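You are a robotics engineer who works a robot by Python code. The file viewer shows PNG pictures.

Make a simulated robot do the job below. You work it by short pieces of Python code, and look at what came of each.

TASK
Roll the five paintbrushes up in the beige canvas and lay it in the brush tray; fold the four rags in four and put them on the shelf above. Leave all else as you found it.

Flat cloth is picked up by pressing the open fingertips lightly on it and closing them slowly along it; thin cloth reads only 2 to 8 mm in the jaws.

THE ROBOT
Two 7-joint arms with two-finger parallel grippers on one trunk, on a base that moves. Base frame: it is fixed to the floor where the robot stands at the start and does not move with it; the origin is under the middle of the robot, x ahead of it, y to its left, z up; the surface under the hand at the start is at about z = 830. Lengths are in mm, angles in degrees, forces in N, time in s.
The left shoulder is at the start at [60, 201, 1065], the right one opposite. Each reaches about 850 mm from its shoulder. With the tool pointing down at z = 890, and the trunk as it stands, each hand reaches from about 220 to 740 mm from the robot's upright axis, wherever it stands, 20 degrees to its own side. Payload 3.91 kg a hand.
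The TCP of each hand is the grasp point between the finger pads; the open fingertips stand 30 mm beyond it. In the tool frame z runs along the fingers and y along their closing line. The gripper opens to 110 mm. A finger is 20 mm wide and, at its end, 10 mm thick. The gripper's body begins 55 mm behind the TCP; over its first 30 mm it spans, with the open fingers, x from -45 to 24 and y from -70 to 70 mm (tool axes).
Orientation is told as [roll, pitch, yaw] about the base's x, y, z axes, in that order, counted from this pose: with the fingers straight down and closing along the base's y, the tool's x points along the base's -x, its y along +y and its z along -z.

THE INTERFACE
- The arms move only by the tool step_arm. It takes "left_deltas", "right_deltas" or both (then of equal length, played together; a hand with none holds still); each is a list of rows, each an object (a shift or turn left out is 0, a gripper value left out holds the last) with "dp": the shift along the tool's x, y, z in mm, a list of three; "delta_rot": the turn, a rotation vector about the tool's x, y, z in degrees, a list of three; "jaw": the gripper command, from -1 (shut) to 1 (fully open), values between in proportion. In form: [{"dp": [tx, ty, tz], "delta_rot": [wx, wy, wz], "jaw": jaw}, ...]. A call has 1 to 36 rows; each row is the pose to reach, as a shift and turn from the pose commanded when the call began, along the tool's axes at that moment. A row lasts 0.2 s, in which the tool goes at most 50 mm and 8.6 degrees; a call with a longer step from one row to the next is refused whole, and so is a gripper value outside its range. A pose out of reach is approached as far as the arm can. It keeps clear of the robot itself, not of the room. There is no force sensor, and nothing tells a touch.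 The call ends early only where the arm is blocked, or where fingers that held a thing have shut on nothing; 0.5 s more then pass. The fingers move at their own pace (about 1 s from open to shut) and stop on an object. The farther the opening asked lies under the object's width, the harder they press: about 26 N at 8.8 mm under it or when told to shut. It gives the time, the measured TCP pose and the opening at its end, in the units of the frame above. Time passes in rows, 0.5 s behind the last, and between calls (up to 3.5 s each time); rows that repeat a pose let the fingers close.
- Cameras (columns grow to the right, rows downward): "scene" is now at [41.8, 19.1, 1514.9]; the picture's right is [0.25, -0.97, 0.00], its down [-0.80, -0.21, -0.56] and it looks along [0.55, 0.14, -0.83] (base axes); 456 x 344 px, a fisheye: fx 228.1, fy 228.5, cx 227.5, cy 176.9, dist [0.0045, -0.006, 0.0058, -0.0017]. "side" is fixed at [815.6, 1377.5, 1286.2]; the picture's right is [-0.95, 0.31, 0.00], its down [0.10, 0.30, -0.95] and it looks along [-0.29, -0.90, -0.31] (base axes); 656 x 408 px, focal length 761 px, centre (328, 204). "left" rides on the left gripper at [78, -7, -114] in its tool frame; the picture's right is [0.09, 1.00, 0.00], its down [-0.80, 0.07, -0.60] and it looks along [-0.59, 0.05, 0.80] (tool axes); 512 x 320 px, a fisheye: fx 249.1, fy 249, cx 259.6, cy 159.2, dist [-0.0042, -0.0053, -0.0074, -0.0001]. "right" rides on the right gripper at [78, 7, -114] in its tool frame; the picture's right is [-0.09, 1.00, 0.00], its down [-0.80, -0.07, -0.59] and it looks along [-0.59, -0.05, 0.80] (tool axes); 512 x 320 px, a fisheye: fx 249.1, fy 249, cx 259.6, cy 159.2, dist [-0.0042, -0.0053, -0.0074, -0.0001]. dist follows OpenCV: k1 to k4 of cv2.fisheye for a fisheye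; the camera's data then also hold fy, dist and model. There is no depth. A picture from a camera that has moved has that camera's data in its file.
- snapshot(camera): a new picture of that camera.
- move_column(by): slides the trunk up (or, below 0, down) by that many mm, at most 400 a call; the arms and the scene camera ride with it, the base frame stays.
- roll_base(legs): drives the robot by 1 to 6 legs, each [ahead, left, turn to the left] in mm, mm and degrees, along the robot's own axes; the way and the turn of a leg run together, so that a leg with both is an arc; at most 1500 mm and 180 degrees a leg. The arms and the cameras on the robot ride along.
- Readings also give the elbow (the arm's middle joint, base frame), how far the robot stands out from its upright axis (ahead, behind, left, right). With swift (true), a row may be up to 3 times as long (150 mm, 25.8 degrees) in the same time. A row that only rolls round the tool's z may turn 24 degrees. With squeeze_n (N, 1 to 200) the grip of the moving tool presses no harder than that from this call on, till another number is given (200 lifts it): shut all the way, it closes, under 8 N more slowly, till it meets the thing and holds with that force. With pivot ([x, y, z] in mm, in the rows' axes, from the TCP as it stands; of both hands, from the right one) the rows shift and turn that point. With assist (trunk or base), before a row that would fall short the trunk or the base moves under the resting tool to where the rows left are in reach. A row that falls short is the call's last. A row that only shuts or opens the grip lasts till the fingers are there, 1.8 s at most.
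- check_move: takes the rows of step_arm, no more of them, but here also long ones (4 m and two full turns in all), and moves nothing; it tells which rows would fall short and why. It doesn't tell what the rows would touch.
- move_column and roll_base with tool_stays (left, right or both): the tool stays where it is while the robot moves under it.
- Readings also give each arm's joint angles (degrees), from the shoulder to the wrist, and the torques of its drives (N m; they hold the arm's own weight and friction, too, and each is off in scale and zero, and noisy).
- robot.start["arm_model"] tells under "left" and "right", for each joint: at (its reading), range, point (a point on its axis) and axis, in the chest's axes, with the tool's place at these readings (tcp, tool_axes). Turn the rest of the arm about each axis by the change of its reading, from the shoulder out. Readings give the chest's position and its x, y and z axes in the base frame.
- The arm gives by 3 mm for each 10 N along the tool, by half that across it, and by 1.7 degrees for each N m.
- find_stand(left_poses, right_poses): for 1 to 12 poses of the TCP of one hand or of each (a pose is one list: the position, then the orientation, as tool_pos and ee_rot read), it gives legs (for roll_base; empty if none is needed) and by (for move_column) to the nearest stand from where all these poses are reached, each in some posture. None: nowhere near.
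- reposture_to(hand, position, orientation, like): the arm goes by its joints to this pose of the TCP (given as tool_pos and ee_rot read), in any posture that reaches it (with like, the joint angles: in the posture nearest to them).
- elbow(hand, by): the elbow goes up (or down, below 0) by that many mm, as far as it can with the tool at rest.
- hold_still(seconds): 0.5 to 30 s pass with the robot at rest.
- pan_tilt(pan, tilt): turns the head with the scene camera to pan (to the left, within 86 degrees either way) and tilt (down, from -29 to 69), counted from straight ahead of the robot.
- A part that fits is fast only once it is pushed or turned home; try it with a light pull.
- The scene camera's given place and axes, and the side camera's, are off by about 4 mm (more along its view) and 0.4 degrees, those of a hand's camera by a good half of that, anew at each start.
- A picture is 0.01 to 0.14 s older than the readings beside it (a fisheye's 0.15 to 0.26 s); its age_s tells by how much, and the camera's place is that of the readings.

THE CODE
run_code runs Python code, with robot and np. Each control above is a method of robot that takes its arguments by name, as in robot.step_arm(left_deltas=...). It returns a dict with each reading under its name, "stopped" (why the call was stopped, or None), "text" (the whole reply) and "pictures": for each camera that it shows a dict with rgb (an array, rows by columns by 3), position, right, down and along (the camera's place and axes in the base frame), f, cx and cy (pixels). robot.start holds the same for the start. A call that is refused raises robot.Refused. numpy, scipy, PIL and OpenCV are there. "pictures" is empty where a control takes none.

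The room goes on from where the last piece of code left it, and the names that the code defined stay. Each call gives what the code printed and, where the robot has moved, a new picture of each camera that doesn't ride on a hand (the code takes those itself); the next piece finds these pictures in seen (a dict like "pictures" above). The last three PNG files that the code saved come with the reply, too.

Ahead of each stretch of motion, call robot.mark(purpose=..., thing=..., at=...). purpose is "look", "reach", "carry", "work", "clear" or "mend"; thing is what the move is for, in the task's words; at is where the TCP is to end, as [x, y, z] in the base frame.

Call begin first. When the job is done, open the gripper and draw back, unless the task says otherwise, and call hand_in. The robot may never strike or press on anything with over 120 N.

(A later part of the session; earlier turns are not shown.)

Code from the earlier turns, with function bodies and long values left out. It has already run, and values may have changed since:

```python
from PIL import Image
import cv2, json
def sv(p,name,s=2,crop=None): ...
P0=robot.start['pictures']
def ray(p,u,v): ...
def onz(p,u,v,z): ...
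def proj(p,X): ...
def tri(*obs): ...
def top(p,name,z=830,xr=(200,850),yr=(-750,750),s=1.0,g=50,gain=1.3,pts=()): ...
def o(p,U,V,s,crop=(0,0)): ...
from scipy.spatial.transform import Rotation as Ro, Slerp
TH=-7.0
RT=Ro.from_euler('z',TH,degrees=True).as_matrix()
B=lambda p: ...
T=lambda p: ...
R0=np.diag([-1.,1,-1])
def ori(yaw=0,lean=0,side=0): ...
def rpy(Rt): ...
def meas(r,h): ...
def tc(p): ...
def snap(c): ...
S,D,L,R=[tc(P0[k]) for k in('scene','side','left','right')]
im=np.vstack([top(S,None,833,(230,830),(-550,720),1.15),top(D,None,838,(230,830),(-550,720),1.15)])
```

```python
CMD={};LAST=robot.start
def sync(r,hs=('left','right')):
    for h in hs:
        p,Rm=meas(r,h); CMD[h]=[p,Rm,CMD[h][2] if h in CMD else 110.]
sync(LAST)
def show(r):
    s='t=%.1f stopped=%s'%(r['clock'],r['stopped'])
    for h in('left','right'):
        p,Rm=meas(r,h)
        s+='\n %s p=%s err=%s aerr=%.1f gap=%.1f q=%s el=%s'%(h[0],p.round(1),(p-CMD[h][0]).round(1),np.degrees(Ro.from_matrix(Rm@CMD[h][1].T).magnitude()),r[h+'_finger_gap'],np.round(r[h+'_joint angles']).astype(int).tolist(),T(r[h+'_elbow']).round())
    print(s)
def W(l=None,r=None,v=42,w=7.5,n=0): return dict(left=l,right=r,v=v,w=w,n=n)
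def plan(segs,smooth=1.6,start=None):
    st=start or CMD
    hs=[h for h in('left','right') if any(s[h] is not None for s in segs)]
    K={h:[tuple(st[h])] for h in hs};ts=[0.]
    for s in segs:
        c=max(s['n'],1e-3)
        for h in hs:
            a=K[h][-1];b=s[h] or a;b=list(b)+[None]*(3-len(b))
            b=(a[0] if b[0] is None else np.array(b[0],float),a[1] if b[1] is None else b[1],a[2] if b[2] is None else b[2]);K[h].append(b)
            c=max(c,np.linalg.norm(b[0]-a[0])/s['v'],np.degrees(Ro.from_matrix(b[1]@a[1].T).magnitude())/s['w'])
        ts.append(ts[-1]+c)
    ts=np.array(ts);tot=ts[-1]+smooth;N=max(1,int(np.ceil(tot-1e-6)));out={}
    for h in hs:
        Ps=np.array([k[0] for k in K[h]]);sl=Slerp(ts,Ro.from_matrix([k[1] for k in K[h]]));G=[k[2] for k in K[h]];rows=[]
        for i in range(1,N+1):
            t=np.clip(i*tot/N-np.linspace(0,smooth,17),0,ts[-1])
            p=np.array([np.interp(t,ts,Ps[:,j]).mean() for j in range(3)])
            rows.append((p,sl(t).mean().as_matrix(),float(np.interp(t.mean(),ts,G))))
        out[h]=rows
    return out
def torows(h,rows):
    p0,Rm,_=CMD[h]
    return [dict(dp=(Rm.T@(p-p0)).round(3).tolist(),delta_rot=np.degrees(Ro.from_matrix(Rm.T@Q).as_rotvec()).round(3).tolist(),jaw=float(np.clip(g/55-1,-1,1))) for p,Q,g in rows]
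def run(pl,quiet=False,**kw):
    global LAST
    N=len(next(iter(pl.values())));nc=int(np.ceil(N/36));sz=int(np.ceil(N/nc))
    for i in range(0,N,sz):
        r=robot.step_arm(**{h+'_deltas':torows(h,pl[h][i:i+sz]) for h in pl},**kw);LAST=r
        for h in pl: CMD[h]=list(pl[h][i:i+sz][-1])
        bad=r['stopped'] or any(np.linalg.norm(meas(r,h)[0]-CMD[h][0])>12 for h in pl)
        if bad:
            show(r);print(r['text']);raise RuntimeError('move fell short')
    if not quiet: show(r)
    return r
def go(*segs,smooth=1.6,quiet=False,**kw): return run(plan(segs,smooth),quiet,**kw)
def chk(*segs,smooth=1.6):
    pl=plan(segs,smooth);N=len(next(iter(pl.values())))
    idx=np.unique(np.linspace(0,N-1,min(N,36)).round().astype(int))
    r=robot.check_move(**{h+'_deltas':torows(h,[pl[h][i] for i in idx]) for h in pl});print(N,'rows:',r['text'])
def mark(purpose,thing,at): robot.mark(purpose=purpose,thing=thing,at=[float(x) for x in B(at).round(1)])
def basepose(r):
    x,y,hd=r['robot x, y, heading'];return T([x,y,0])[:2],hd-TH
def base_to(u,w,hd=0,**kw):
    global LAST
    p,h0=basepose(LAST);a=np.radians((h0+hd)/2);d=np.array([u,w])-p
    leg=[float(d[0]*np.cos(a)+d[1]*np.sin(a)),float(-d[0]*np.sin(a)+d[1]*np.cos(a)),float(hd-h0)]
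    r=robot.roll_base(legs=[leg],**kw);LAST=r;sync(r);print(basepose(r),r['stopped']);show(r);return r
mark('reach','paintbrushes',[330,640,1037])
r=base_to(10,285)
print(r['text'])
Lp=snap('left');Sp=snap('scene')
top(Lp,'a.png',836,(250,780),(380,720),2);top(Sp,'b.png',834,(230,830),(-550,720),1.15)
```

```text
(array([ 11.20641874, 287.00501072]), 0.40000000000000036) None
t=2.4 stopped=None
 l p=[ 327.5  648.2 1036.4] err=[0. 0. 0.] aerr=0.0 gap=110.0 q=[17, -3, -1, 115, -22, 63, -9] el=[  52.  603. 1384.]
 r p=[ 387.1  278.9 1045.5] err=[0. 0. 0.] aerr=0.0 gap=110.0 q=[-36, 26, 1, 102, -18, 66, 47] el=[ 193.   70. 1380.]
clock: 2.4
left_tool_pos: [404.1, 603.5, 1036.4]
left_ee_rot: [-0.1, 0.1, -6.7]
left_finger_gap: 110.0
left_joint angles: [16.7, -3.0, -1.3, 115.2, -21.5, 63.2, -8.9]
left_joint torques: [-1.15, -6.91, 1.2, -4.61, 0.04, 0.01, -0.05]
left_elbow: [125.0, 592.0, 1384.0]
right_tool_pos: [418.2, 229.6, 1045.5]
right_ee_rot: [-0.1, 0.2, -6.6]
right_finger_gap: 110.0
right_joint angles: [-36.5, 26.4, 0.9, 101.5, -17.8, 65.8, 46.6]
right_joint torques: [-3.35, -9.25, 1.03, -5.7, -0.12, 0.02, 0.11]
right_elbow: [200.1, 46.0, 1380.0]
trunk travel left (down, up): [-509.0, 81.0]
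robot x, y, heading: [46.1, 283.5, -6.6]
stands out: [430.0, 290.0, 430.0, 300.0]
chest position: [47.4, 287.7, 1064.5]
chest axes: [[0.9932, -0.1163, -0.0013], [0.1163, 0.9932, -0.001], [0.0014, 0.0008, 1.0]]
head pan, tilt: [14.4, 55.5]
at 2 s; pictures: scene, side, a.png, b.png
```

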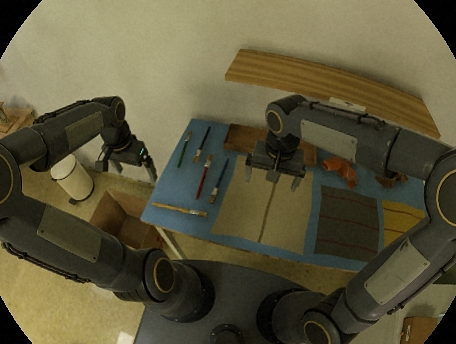

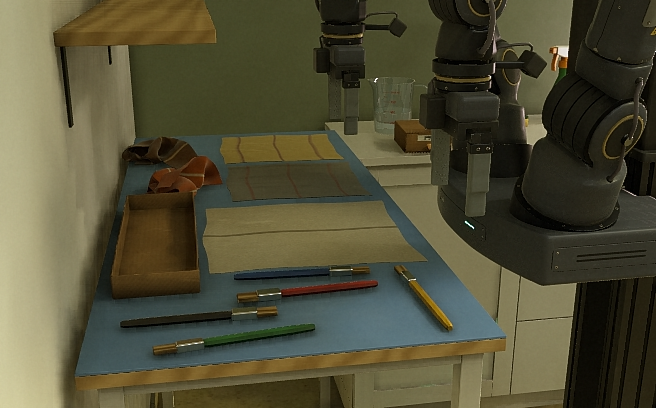

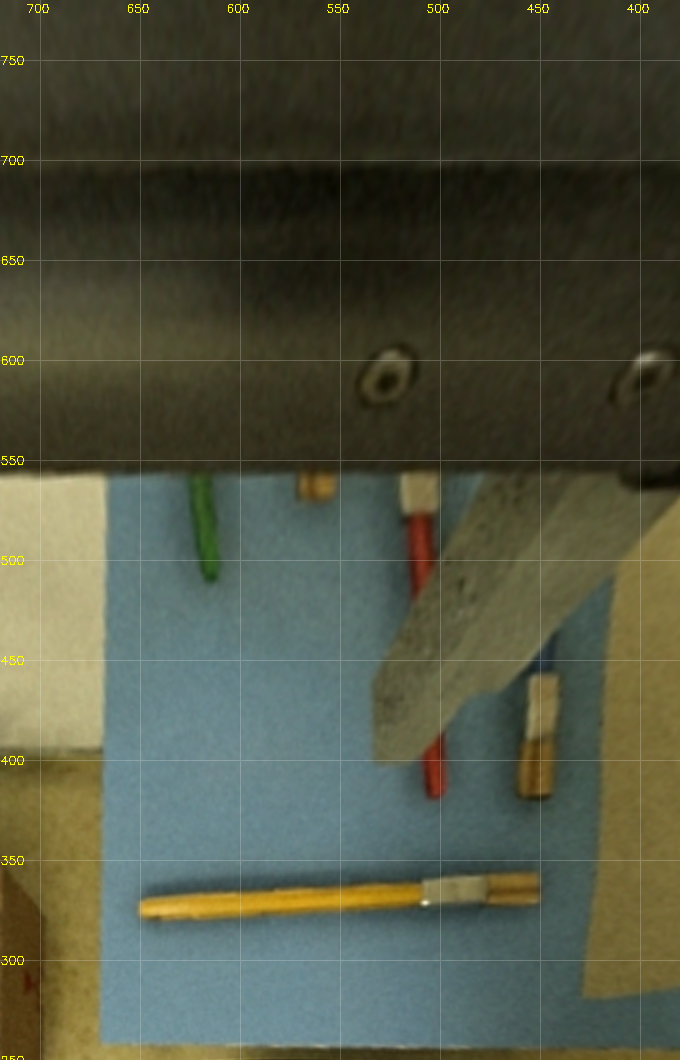

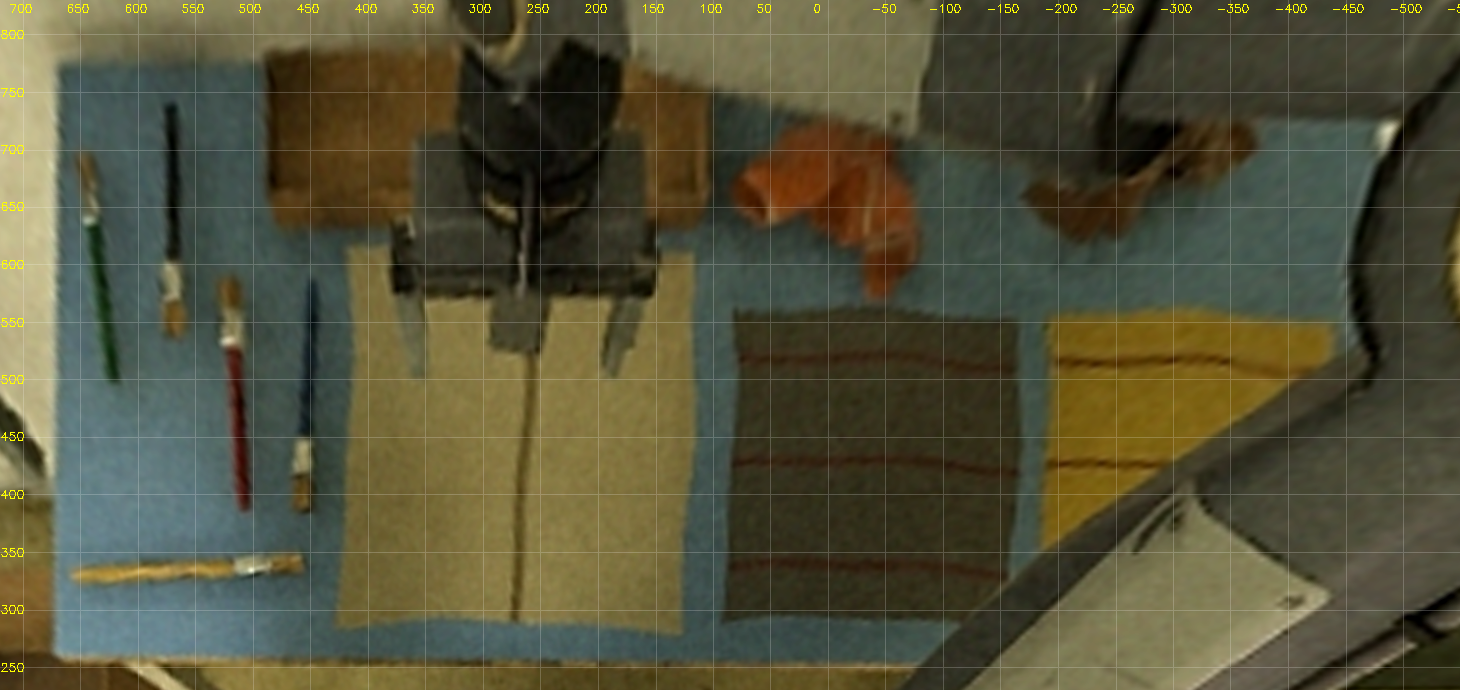

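```python
def rect(p,z,xr,yr,s=1.0):
    W_=int((yr[1]-yr[0])*s);H=int((xr[1]-xr[0])*s)
    ys=yr[1]-np.arange(W_)/s;xs=xr[1]-np.arange(H)/s
    Y,X=np.meshgrid(ys,xs);uv=proj(p,np.stack([X,Y,np.full_like(X,z)],-1)).astype(np.float32)
    return cv2.remap(np.ascontiguousarray(p['rgb']),uv[...,0],uv[...,1],cv2.INTER_CUBIC).astype(np.float32)
def sweep(p,q,xr,yr,zs=np.arange(820,850,1.)):
    sc=[]
    for z in zs:
        a,b=[rect(c,z,xr,yr) for c in(p,q)];a,b=[c/(c.sum(-1,keepdims=True)+1) for c in(a,b)]
        a-=a.mean((0,1));b-=b.mean((0,1));sc.append((a*b).sum()/np.sqrt((a*a).sum()*(b*b).sum()))
    return zs[int(np.argmax(sc))],round(float(max(sc)),3)
print(sweep(L,Lp,(268,320),(380,440)),sweep(L,Lp,(365,420),(405,475)),sweep(S,Sp,(270,450),(60,150)))
Rp=snap('right');print(sweep(R,Rp,(320,460),(70,140)))
mark('reach','yellow paintbrush',[331,547,905])
s1=[W(l=([331,560,960],ori(-87),40),r=([345,110,1000],ori(88.5),50),w=8),W(l=([331,547,905],ori(-87),40),v=35)]
chk(*s1)
go(*s1)
Lp2=snap('left');sv(Lp2,'a.png',2);top(Lp2,'b.png',838,(270,420),(430,680),4,10)
print(sweep(Lp,Lp2,(310,350),(560,660)))
```

```text
(np.float64(828.0), 0.993) (np.float64(832.0), 0.918) (np.float64(828.0), 0.979)
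(np.float64(830.0), 0.982)
15 rows: every row is in reach
t=6.6 stopped=None
 l p=[330.2 546.  905.4] err=[-0.8 -1.   0.4] aerr=0.1 gap=40.0 q=[9, 16, 2, 131, -37, 36, -63] el=[ 162.  618. 1364.]
 r p=[ 343.7  109.3 1000.8] err=[-1.3 -0.7  0.8] aerr=0.3 gap=48.9 q=[-8, 8, 6, 124, -25, 56, -58] el=[ 119.  -19. 1381.]
(np.float64(837.0), 0.384)
at 7 s; pictures: scene, side, a.png, b.png
```

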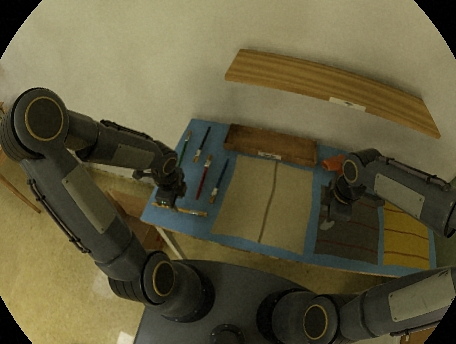

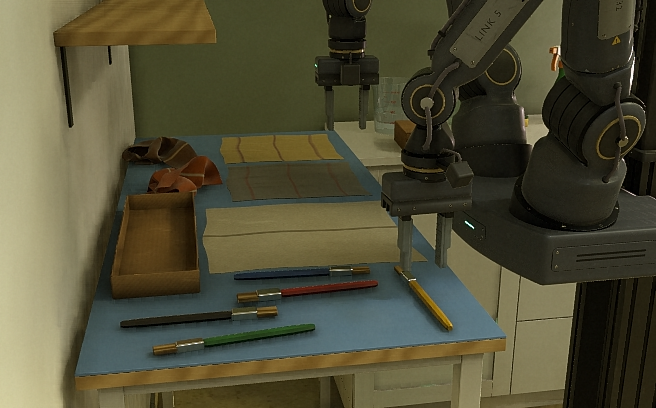

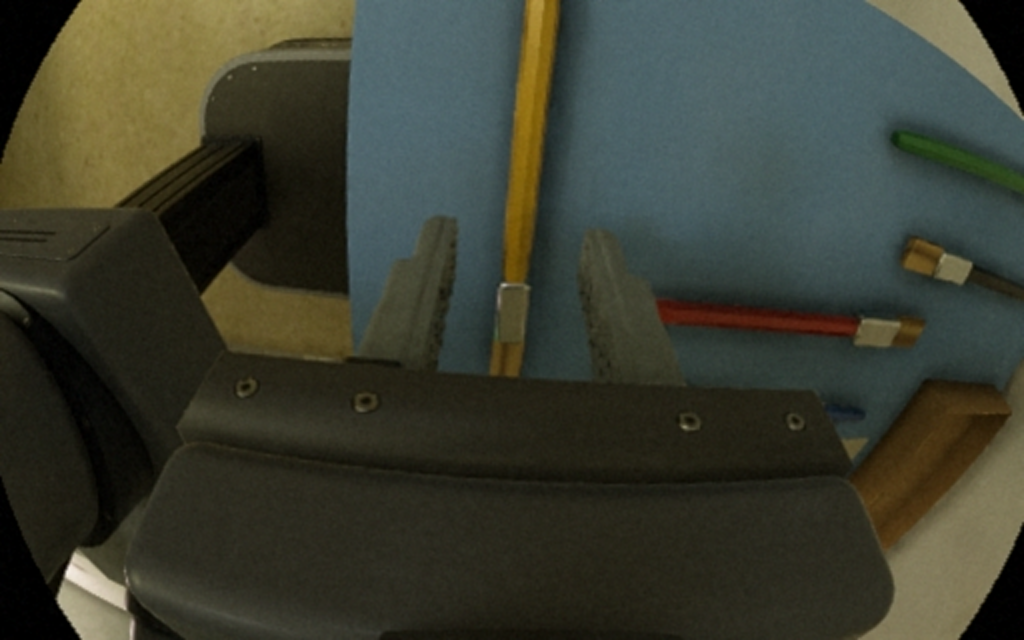

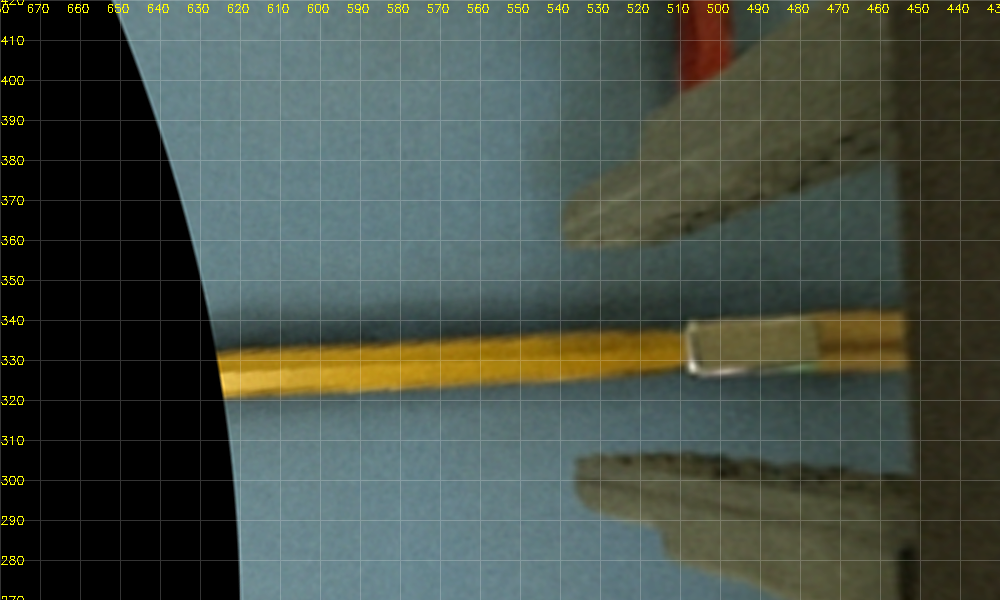

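```python
mark('reach','yellow paintbrush',[331,547,861])
go(W(l=([331,547.5,861],ori(-87),30),v=22))
def grip(l=None,r=None,n=1,**kw):
    return run({h:[(CMD[h][0],CMD[h][1],g)]*n for h,g in(('left',l),('right',r)) if g is not None},**kw)
r=grip(l=0)
sv(snap('left'),'a.png',2)
assert 7<r['left_finger_gap']<16
mark('carry','yellow paintbrush',[386,265,864])
go(W(l=([331,540,895],),v=30),W(l=([386,272,895],ori(-91.5))),W(l=([386,265,864.5],),v=18))
sv(snap('left'),'b.png',2);sv(snap('side'),'c.png',4,(180,180,460,300))
```

```text
t=7.6 stopped=None
 l p=[330.6 546.7 862.1] err=[-0.4 -0.8  1.1] aerr=0.2 gap=30.9 q=[8, 25, -2, 132, -45, 27, -57] el=[ 208.  618. 1346.]
 r p=[ 343.9  109.3 1000.7] err=[-1.1 -0.7  0.7] aerr=0.3 gap=48.9 q=[-8, 8, 6, 124, -25, 56, -58] el=[ 119.  -19. 1381.]
t=8.4 stopped=None
 l p=[330.5 546.7 861.7] err=[-0.5 -0.8  0.7] aerr=0.2 gap=10.4 q=[8, 25, -2, 132, -45, 27, -56] el=[ 208.  618. 1346.]
 r p=[ 343.8  109.3 1000.7] err=[-1.2 -0.7  0.7] aerr=0.3 gap=48.9 q=[-8, 8, 6, 124, -25, 56, -58] el=[ 119.  -19. 1381.]
t=11.2 stopped=None
 l p=[385.3 263.3 864.8] err=[-0.7 -1.7  0.3] aerr=0.2 gap=10.4 q=[-28, 51, 9, 107, -38, 41, -25] el=[ 302.  450. 1307.]
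 r p=[ 343.8  108.5 1000.6] err=[-1.2 -1.5  0.6] aerr=0.3 gap=48.9 q=[-8, 8, 6, 124, -25, 56, -58] el=[ 119.  -19. 1381.]
at 11 s; pictures: scene, side, a.png, b.png, c.png
```

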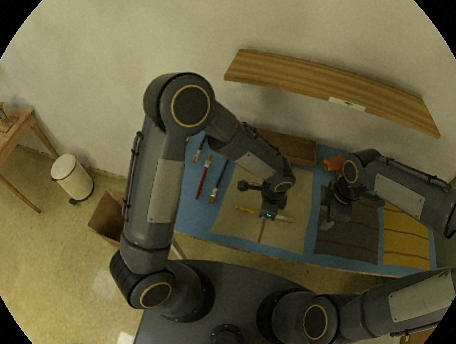

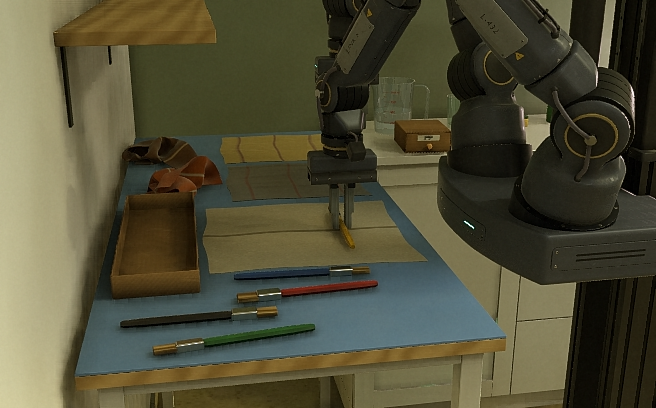

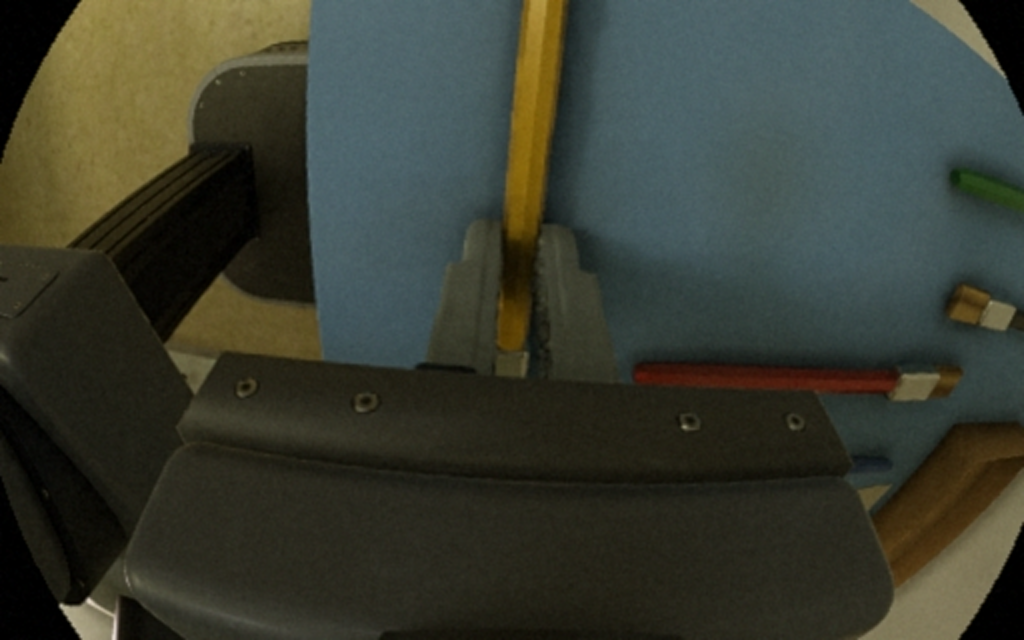

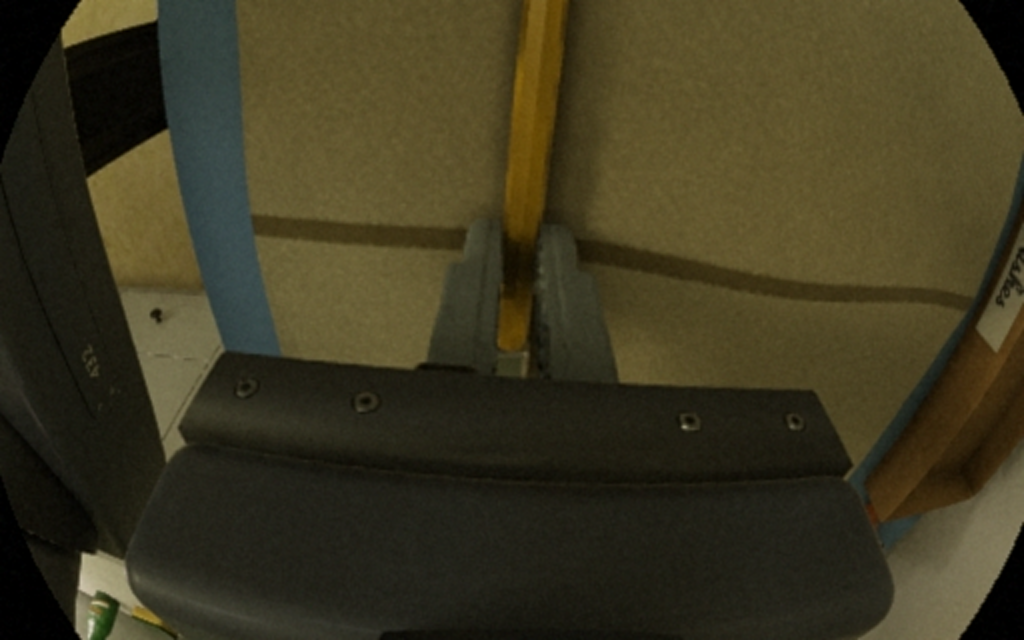

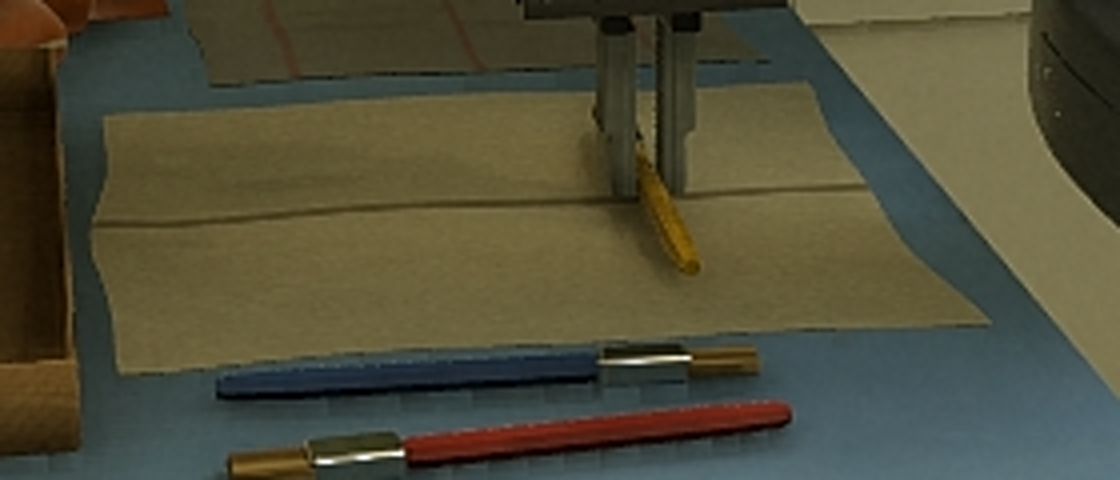

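```python
def fetch(name,u,w,ang,to,zrel,zc=900):
    mark('reach',name+' paintbrush',[u,w,861])
    p=CMD['left'][0]
    go(W(l=([p[0],p[1],zc],),v=30),W(l=([u,w,zc],ori(ang),34),w=8.2),W(l=([u,w,861],),v=20),quiet=True)
    r=grip(l=0,quiet=True);print(name,'gap',r['left_finger_gap'],meas(r,'left')[0].round(1))
    sv(snap('left'),'a.png',1.5)
    assert 7<r['left_finger_gap']<16
    mark('carry',name+' paintbrush',[to[0],to[1],zrel])
    go(W(l=([u,w,zc+8],),v=30),W(l=([to[0],to[1],zc+8],ori(-91.5)),w=8.2),W(l=([to[0],to[1],zrel],),v=16))
    sv(snap('left'),'b.png',1.5);sv(snap('side'),'c.png',6,(280,180,430,280))
mark('clear','yellow paintbrush',[386,265,900])
grip(l=26,quiet=True)
fetch('red',487,509.3,4,(415.5,266),863.5)
```

```text
red gap 10.4 [486.1 508.4 862.2]
t=20.6 stopped=None
 l p=[414.6 264.5 864. ] err=[-0.9 -1.5  0.5] aerr=0.4 gap=10.4 q=[-26, 53, 9, 101, -36, 44, -29] el=[ 312.  453. 1297.]
 r p=[ 343.8  108.5 1000.6] err=[-1.2 -1.5  0.6] aerr=0.3 gap=48.9 q=[-8, 8, 6, 124, -25, 56, -58] el=[ 119.  -19. 1381.]
at 21 s; pictures: scene, side, a.png, b.png, c.png
```

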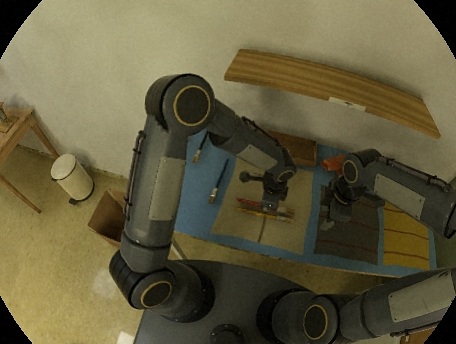

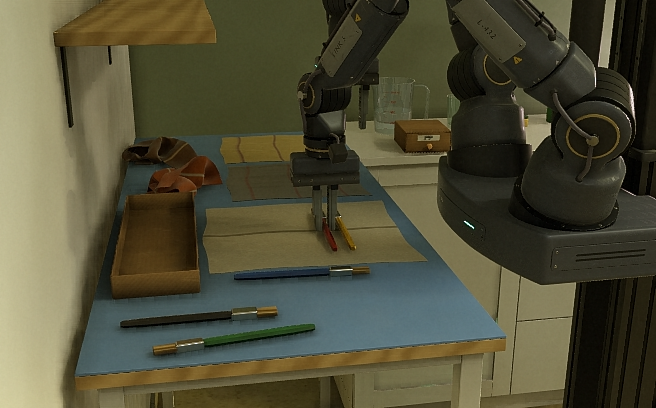

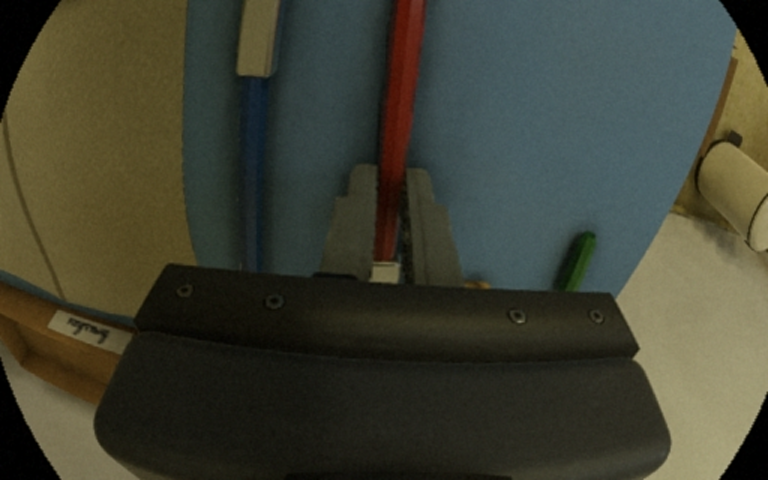

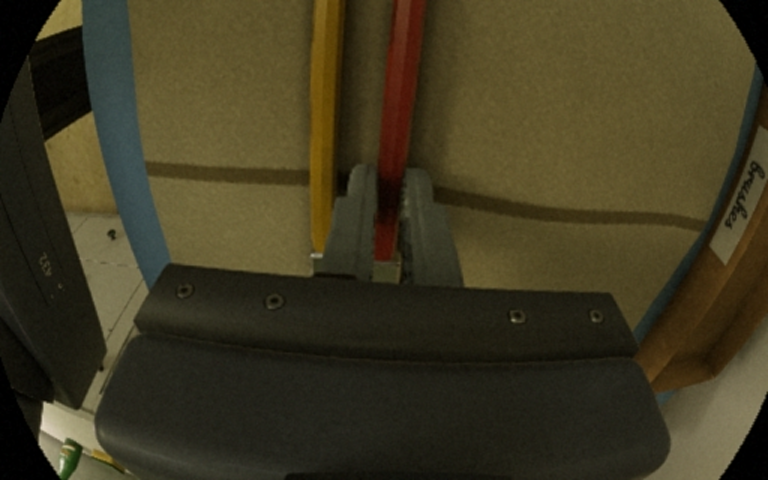

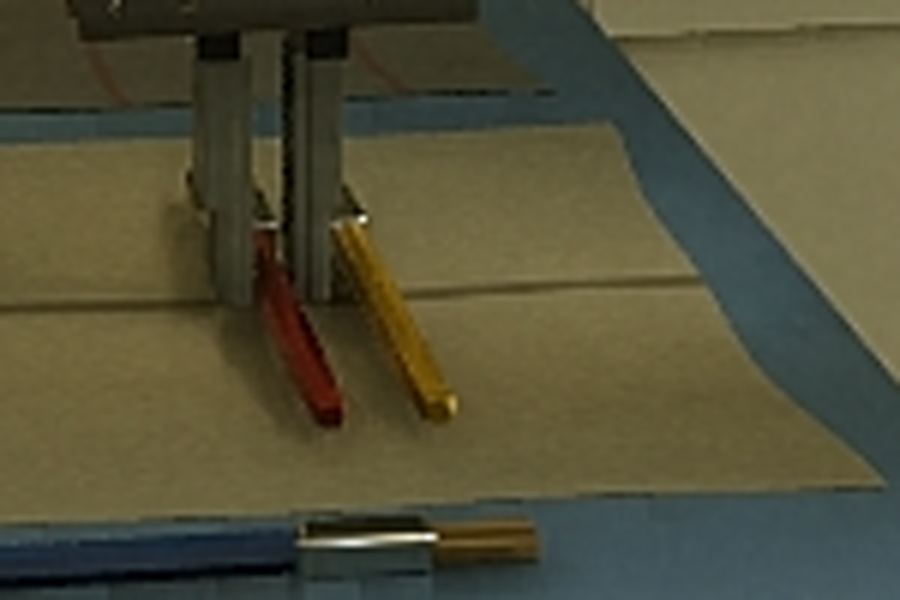

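```python
mark('clear','red paintbrush',[415,266,900])
grip(l=19,quiet=True)
fetch('blue',478,448.5,-3.1,(400.6,274),872.5)
```

```text
blue gap 10.4 [476.9 447.6 861.8]
t=29.7 stopped=None
 l p=[399.7 272.3 873.5] err=[-0.9 -1.7  1. ] aerr=0.2 gap=10.4 q=[-26, 50, 9, 105, -36, 43, -29] el=[ 302.  461. 1309.]
 r p=[ 343.8  108.6 1000.6] err=[-1.2 -1.4  0.6] aerr=0.3 gap=48.9 q=[-8, 8, 6, 124, -25, 56, -58] el=[ 119.  -19. 1382.]
at 30 s; pictures: scene, side, a.png, b.png, c.png
```

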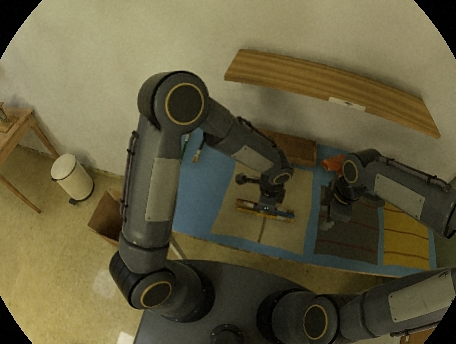

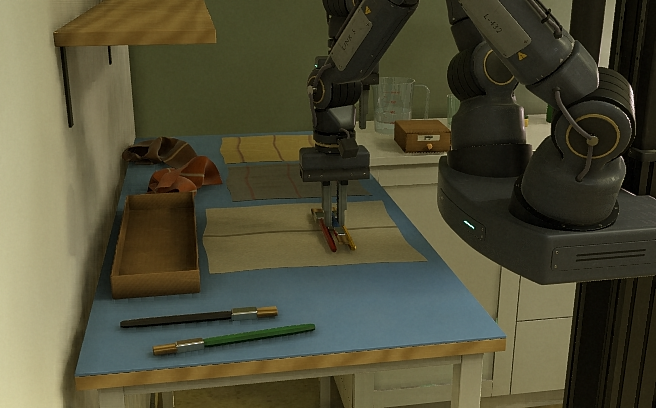

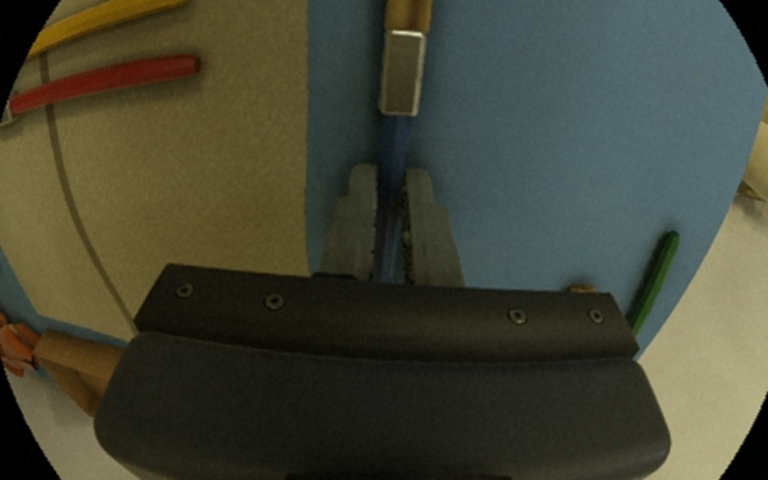

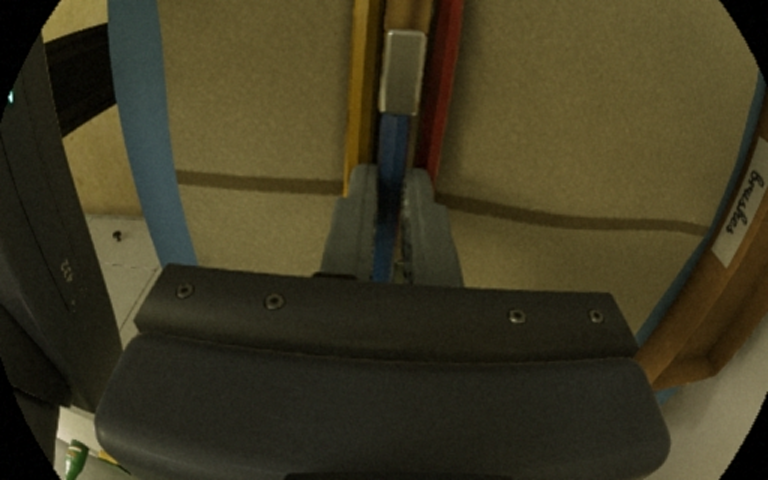

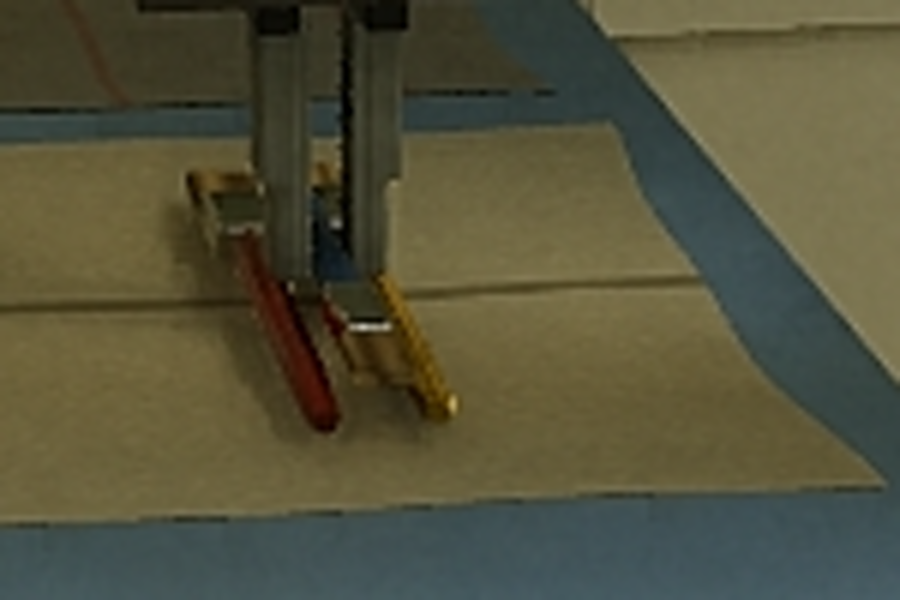

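```python
mark('clear','blue paintbrush',[400,274,900])
grip(l=19,quiet=True)
Lq=snap('left');sv(Lq,'b.png',1.5);sv(snap('side'),'c.png',6,(280,180,430,280));top(Lq,'a.png',838,(340,460),(170,390),4,10)
```

```text
at 32 s; pictures: scene, side, b.png, c.png, a.png
```

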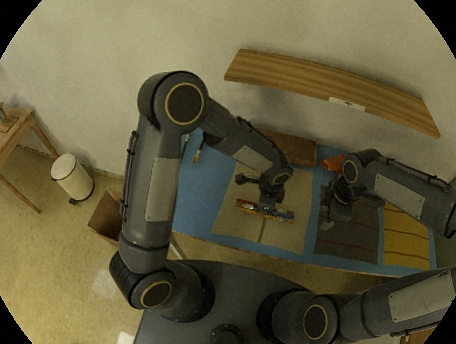

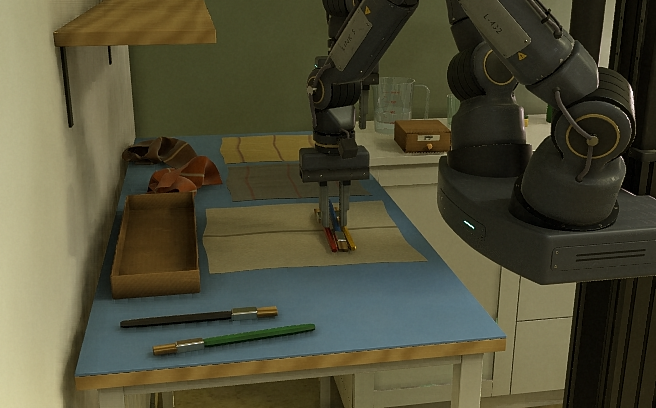

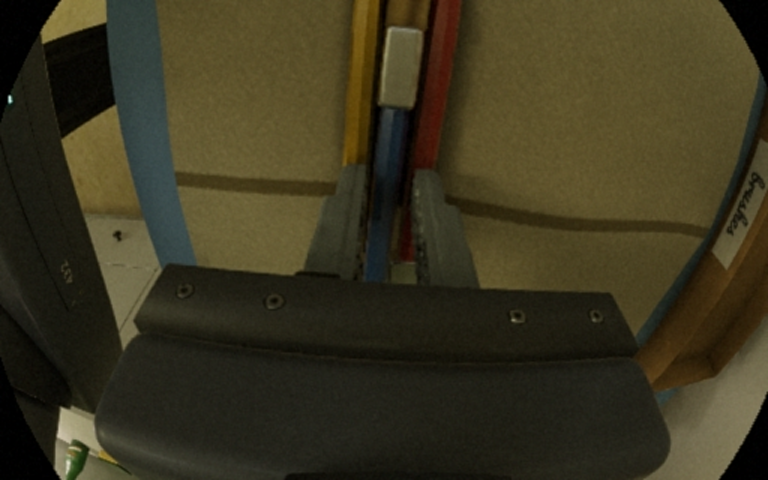

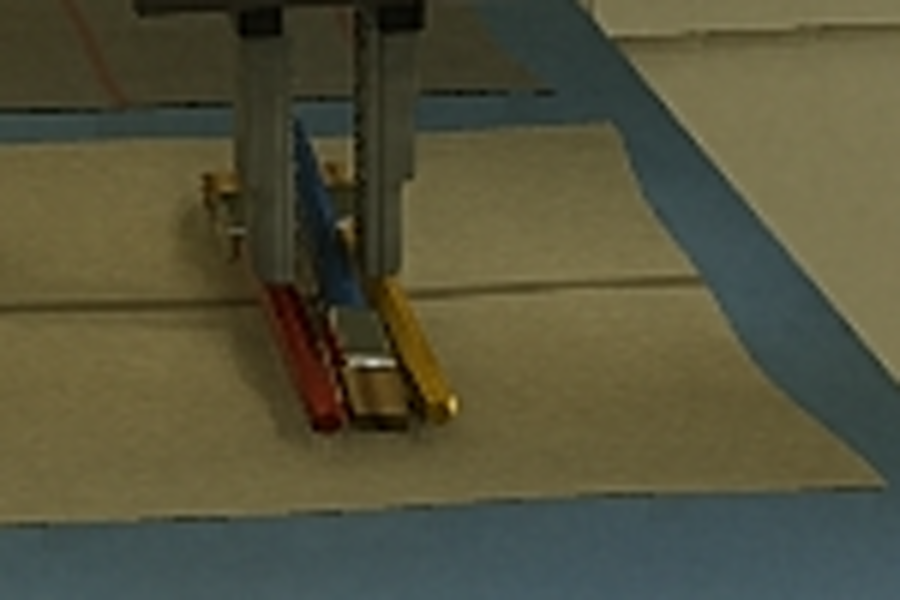

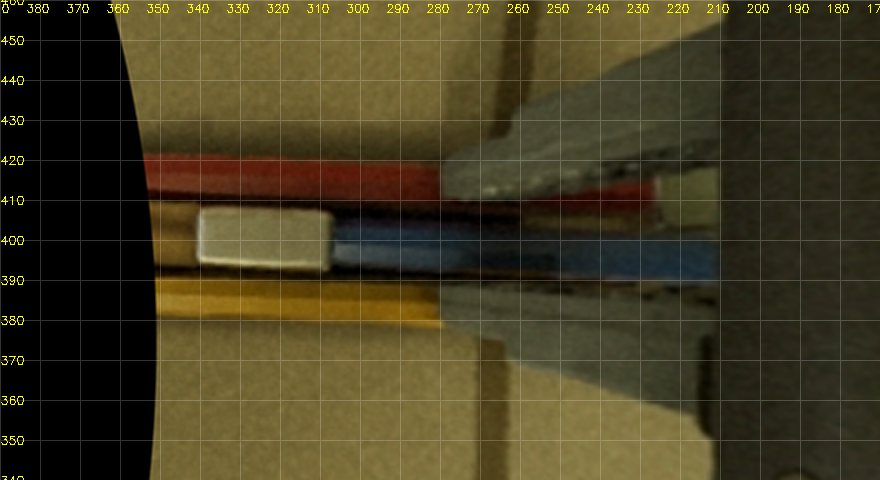

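```python
fetch('black',631,566.3,0.8,(409.5,273),879,zc=905)
```

```text
black gap 10.7 [630.6 566.1 862. ]
t=40.7 stopped=None
 l p=[408.4 272.2 880.2] err=[-1.1 -0.8  1.2] aerr=0.2 gap=10.4 q=[-25, 49, 10, 104, -36, 44, -30] el=[ 302.  466. 1308.]
 r p=[ 343.8  108.6 1000.6] err=[-1.2 -1.4  0.6] aerr=0.3 gap=48.9 q=[-8, 8, 6, 124, -25, 56, -58] el=[ 118.  -19. 1381.]
at 41 s; pictures: scene, side, a.png, b.png, c.png
```

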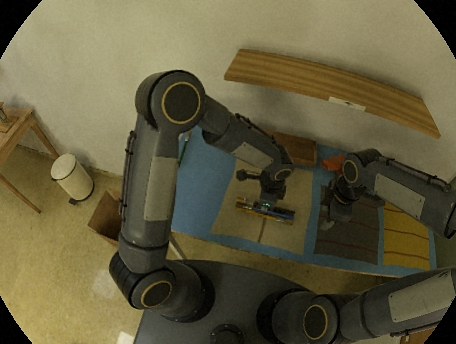

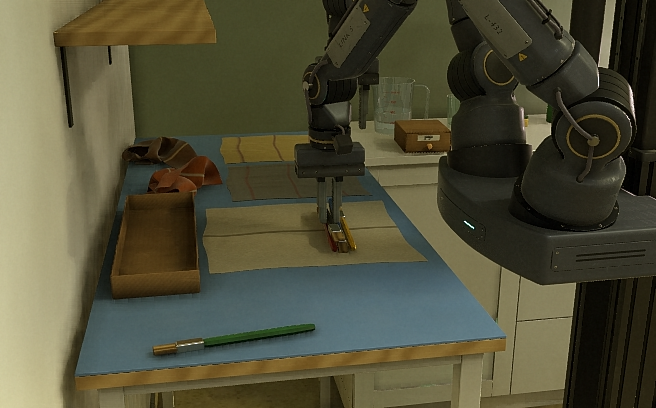

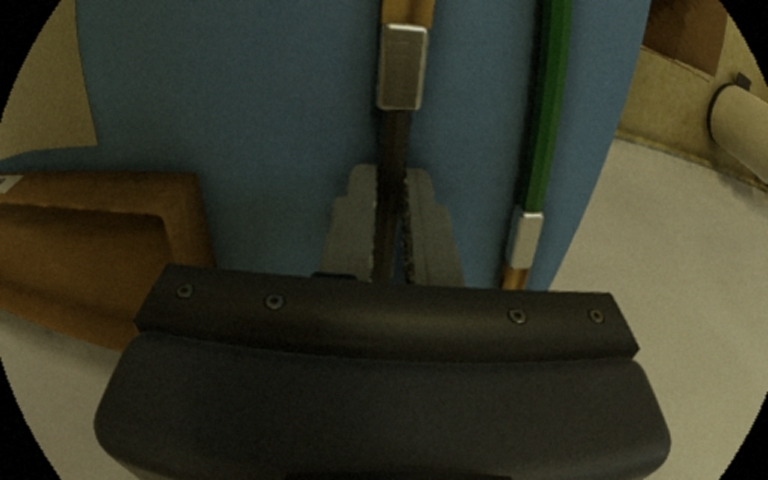

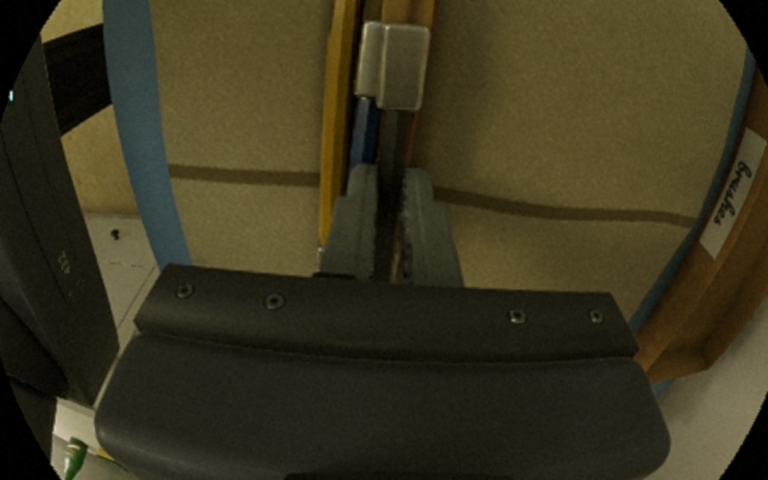

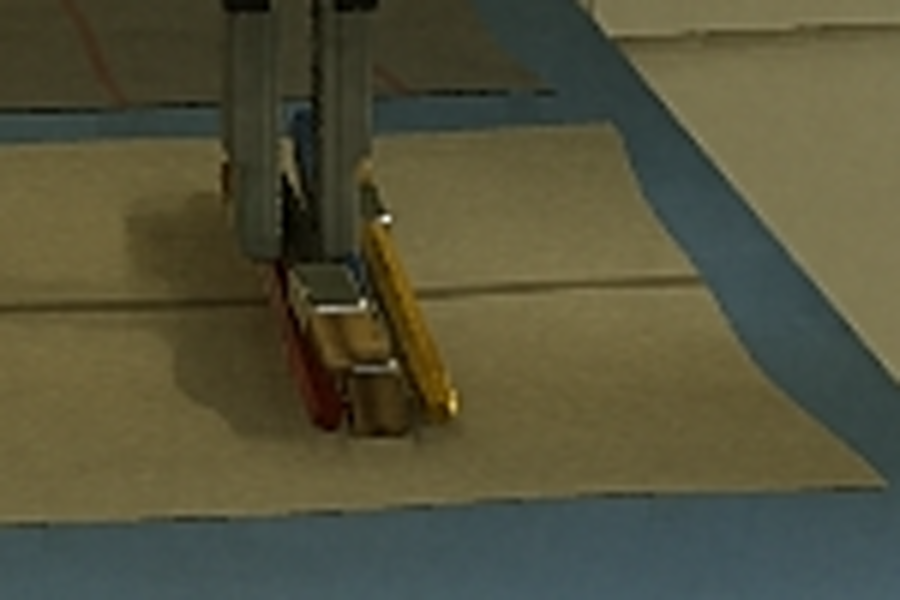

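```python
mark('clear','black paintbrush',[409,273,905])
grip(l=18,quiet=True)
sv(snap('side'),'d.png',6,(280,180,430,280))
fetch('green',596,628,7,(389,266),884,zc=908)
```

```text
green gap 10.4 [595.2 627.8 861.7]
t=50.4 stopped=None
 l p=[388.4 264.9 884.9] err=[-0.6 -1.1  0.9] aerr=0.3 gap=10.4 q=[-28, 48, 10, 106, -35, 44, -27] el=[ 293.  459. 1316.]
 r p=[ 343.8  108.6 1000.6] err=[-1.2 -1.4  0.6] aerr=0.3 gap=48.9 q=[-8, 8, 6, 124, -25, 56, -58] el=[ 118.  -19. 1381.]
at 50 s; pictures: scene, side, a.png, b.png, c.png
```

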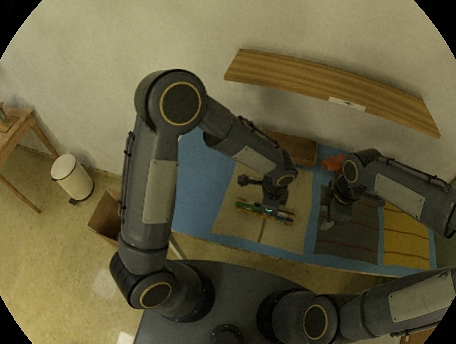

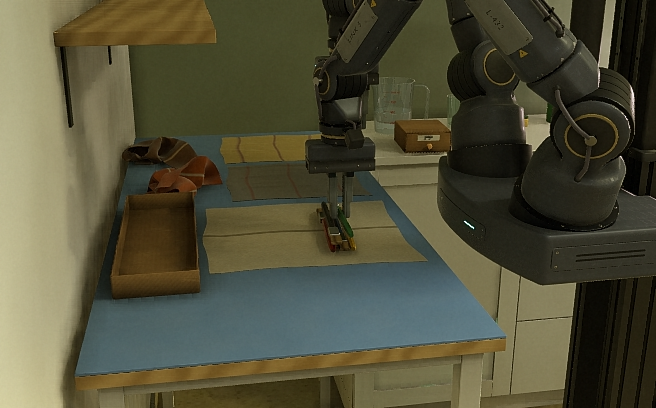

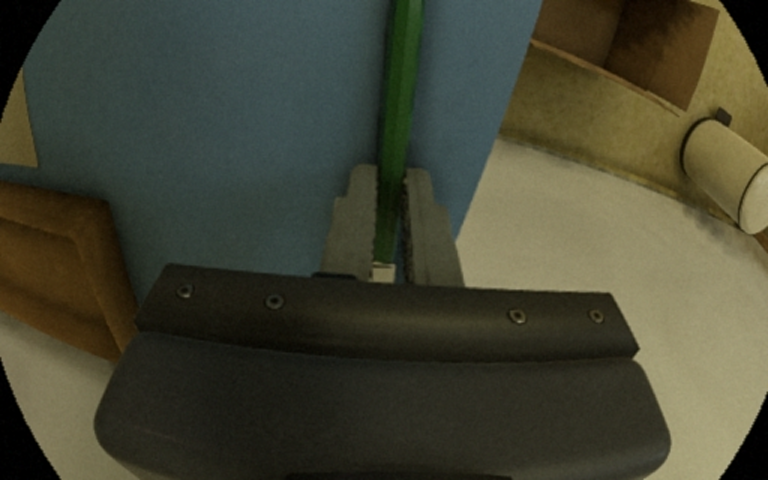

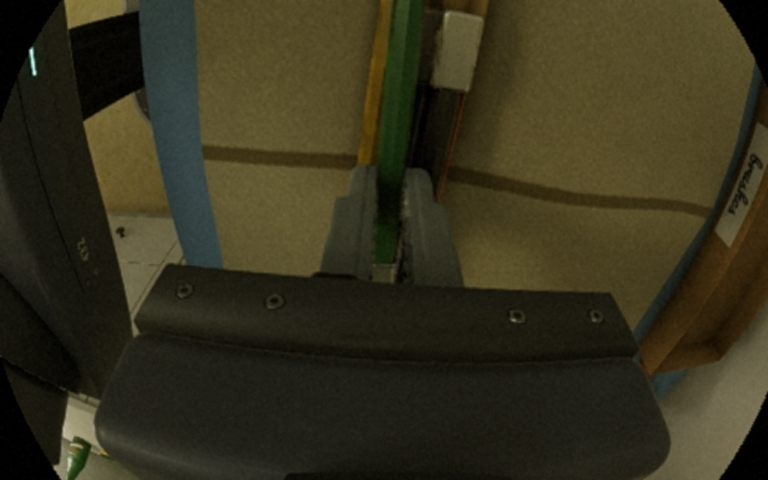

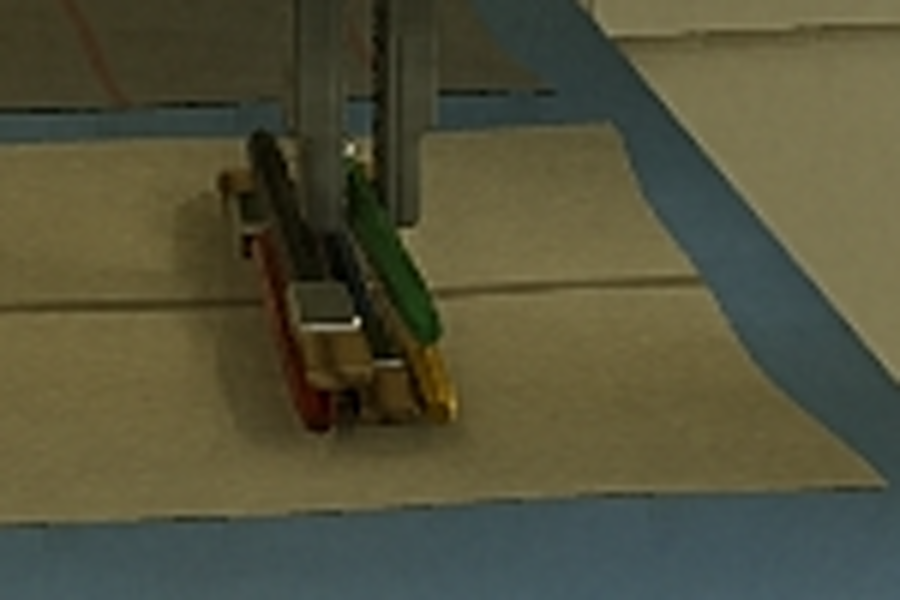

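```python
go(W(l=([387.5,266,880],ori(-93)),v=8),smooth=1)
mark('clear','green paintbrush',[387,266,880])
grip(l=19,quiet=True)
Lq=snap('left');sv(Lq,'b.png',1.5);sv(snap('side'),'c.png',6,(280,180,430,280));top(Lq,'a.png',831,(260,460),(170,390),4,10)
```

```text
t=51.1 stopped=None
 l p=[387.6 264.9 883.7] err=[ 0.1 -1.1  3.7] aerr=0.3 gap=10.4 q=[-28, 48, 10, 106, -36, 44, -28] el=[ 293.  459. 1315.]
 r p=[ 343.6  108.7 1000.6] err=[-1.4 -1.3  0.6] aerr=0.3 gap=48.9 q=[-8, 8, 6, 124, -25, 56, -58] el=[ 119.  -19. 1381.]
at 52 s; pictures: scene, side, b.png, c.png, a.png
```

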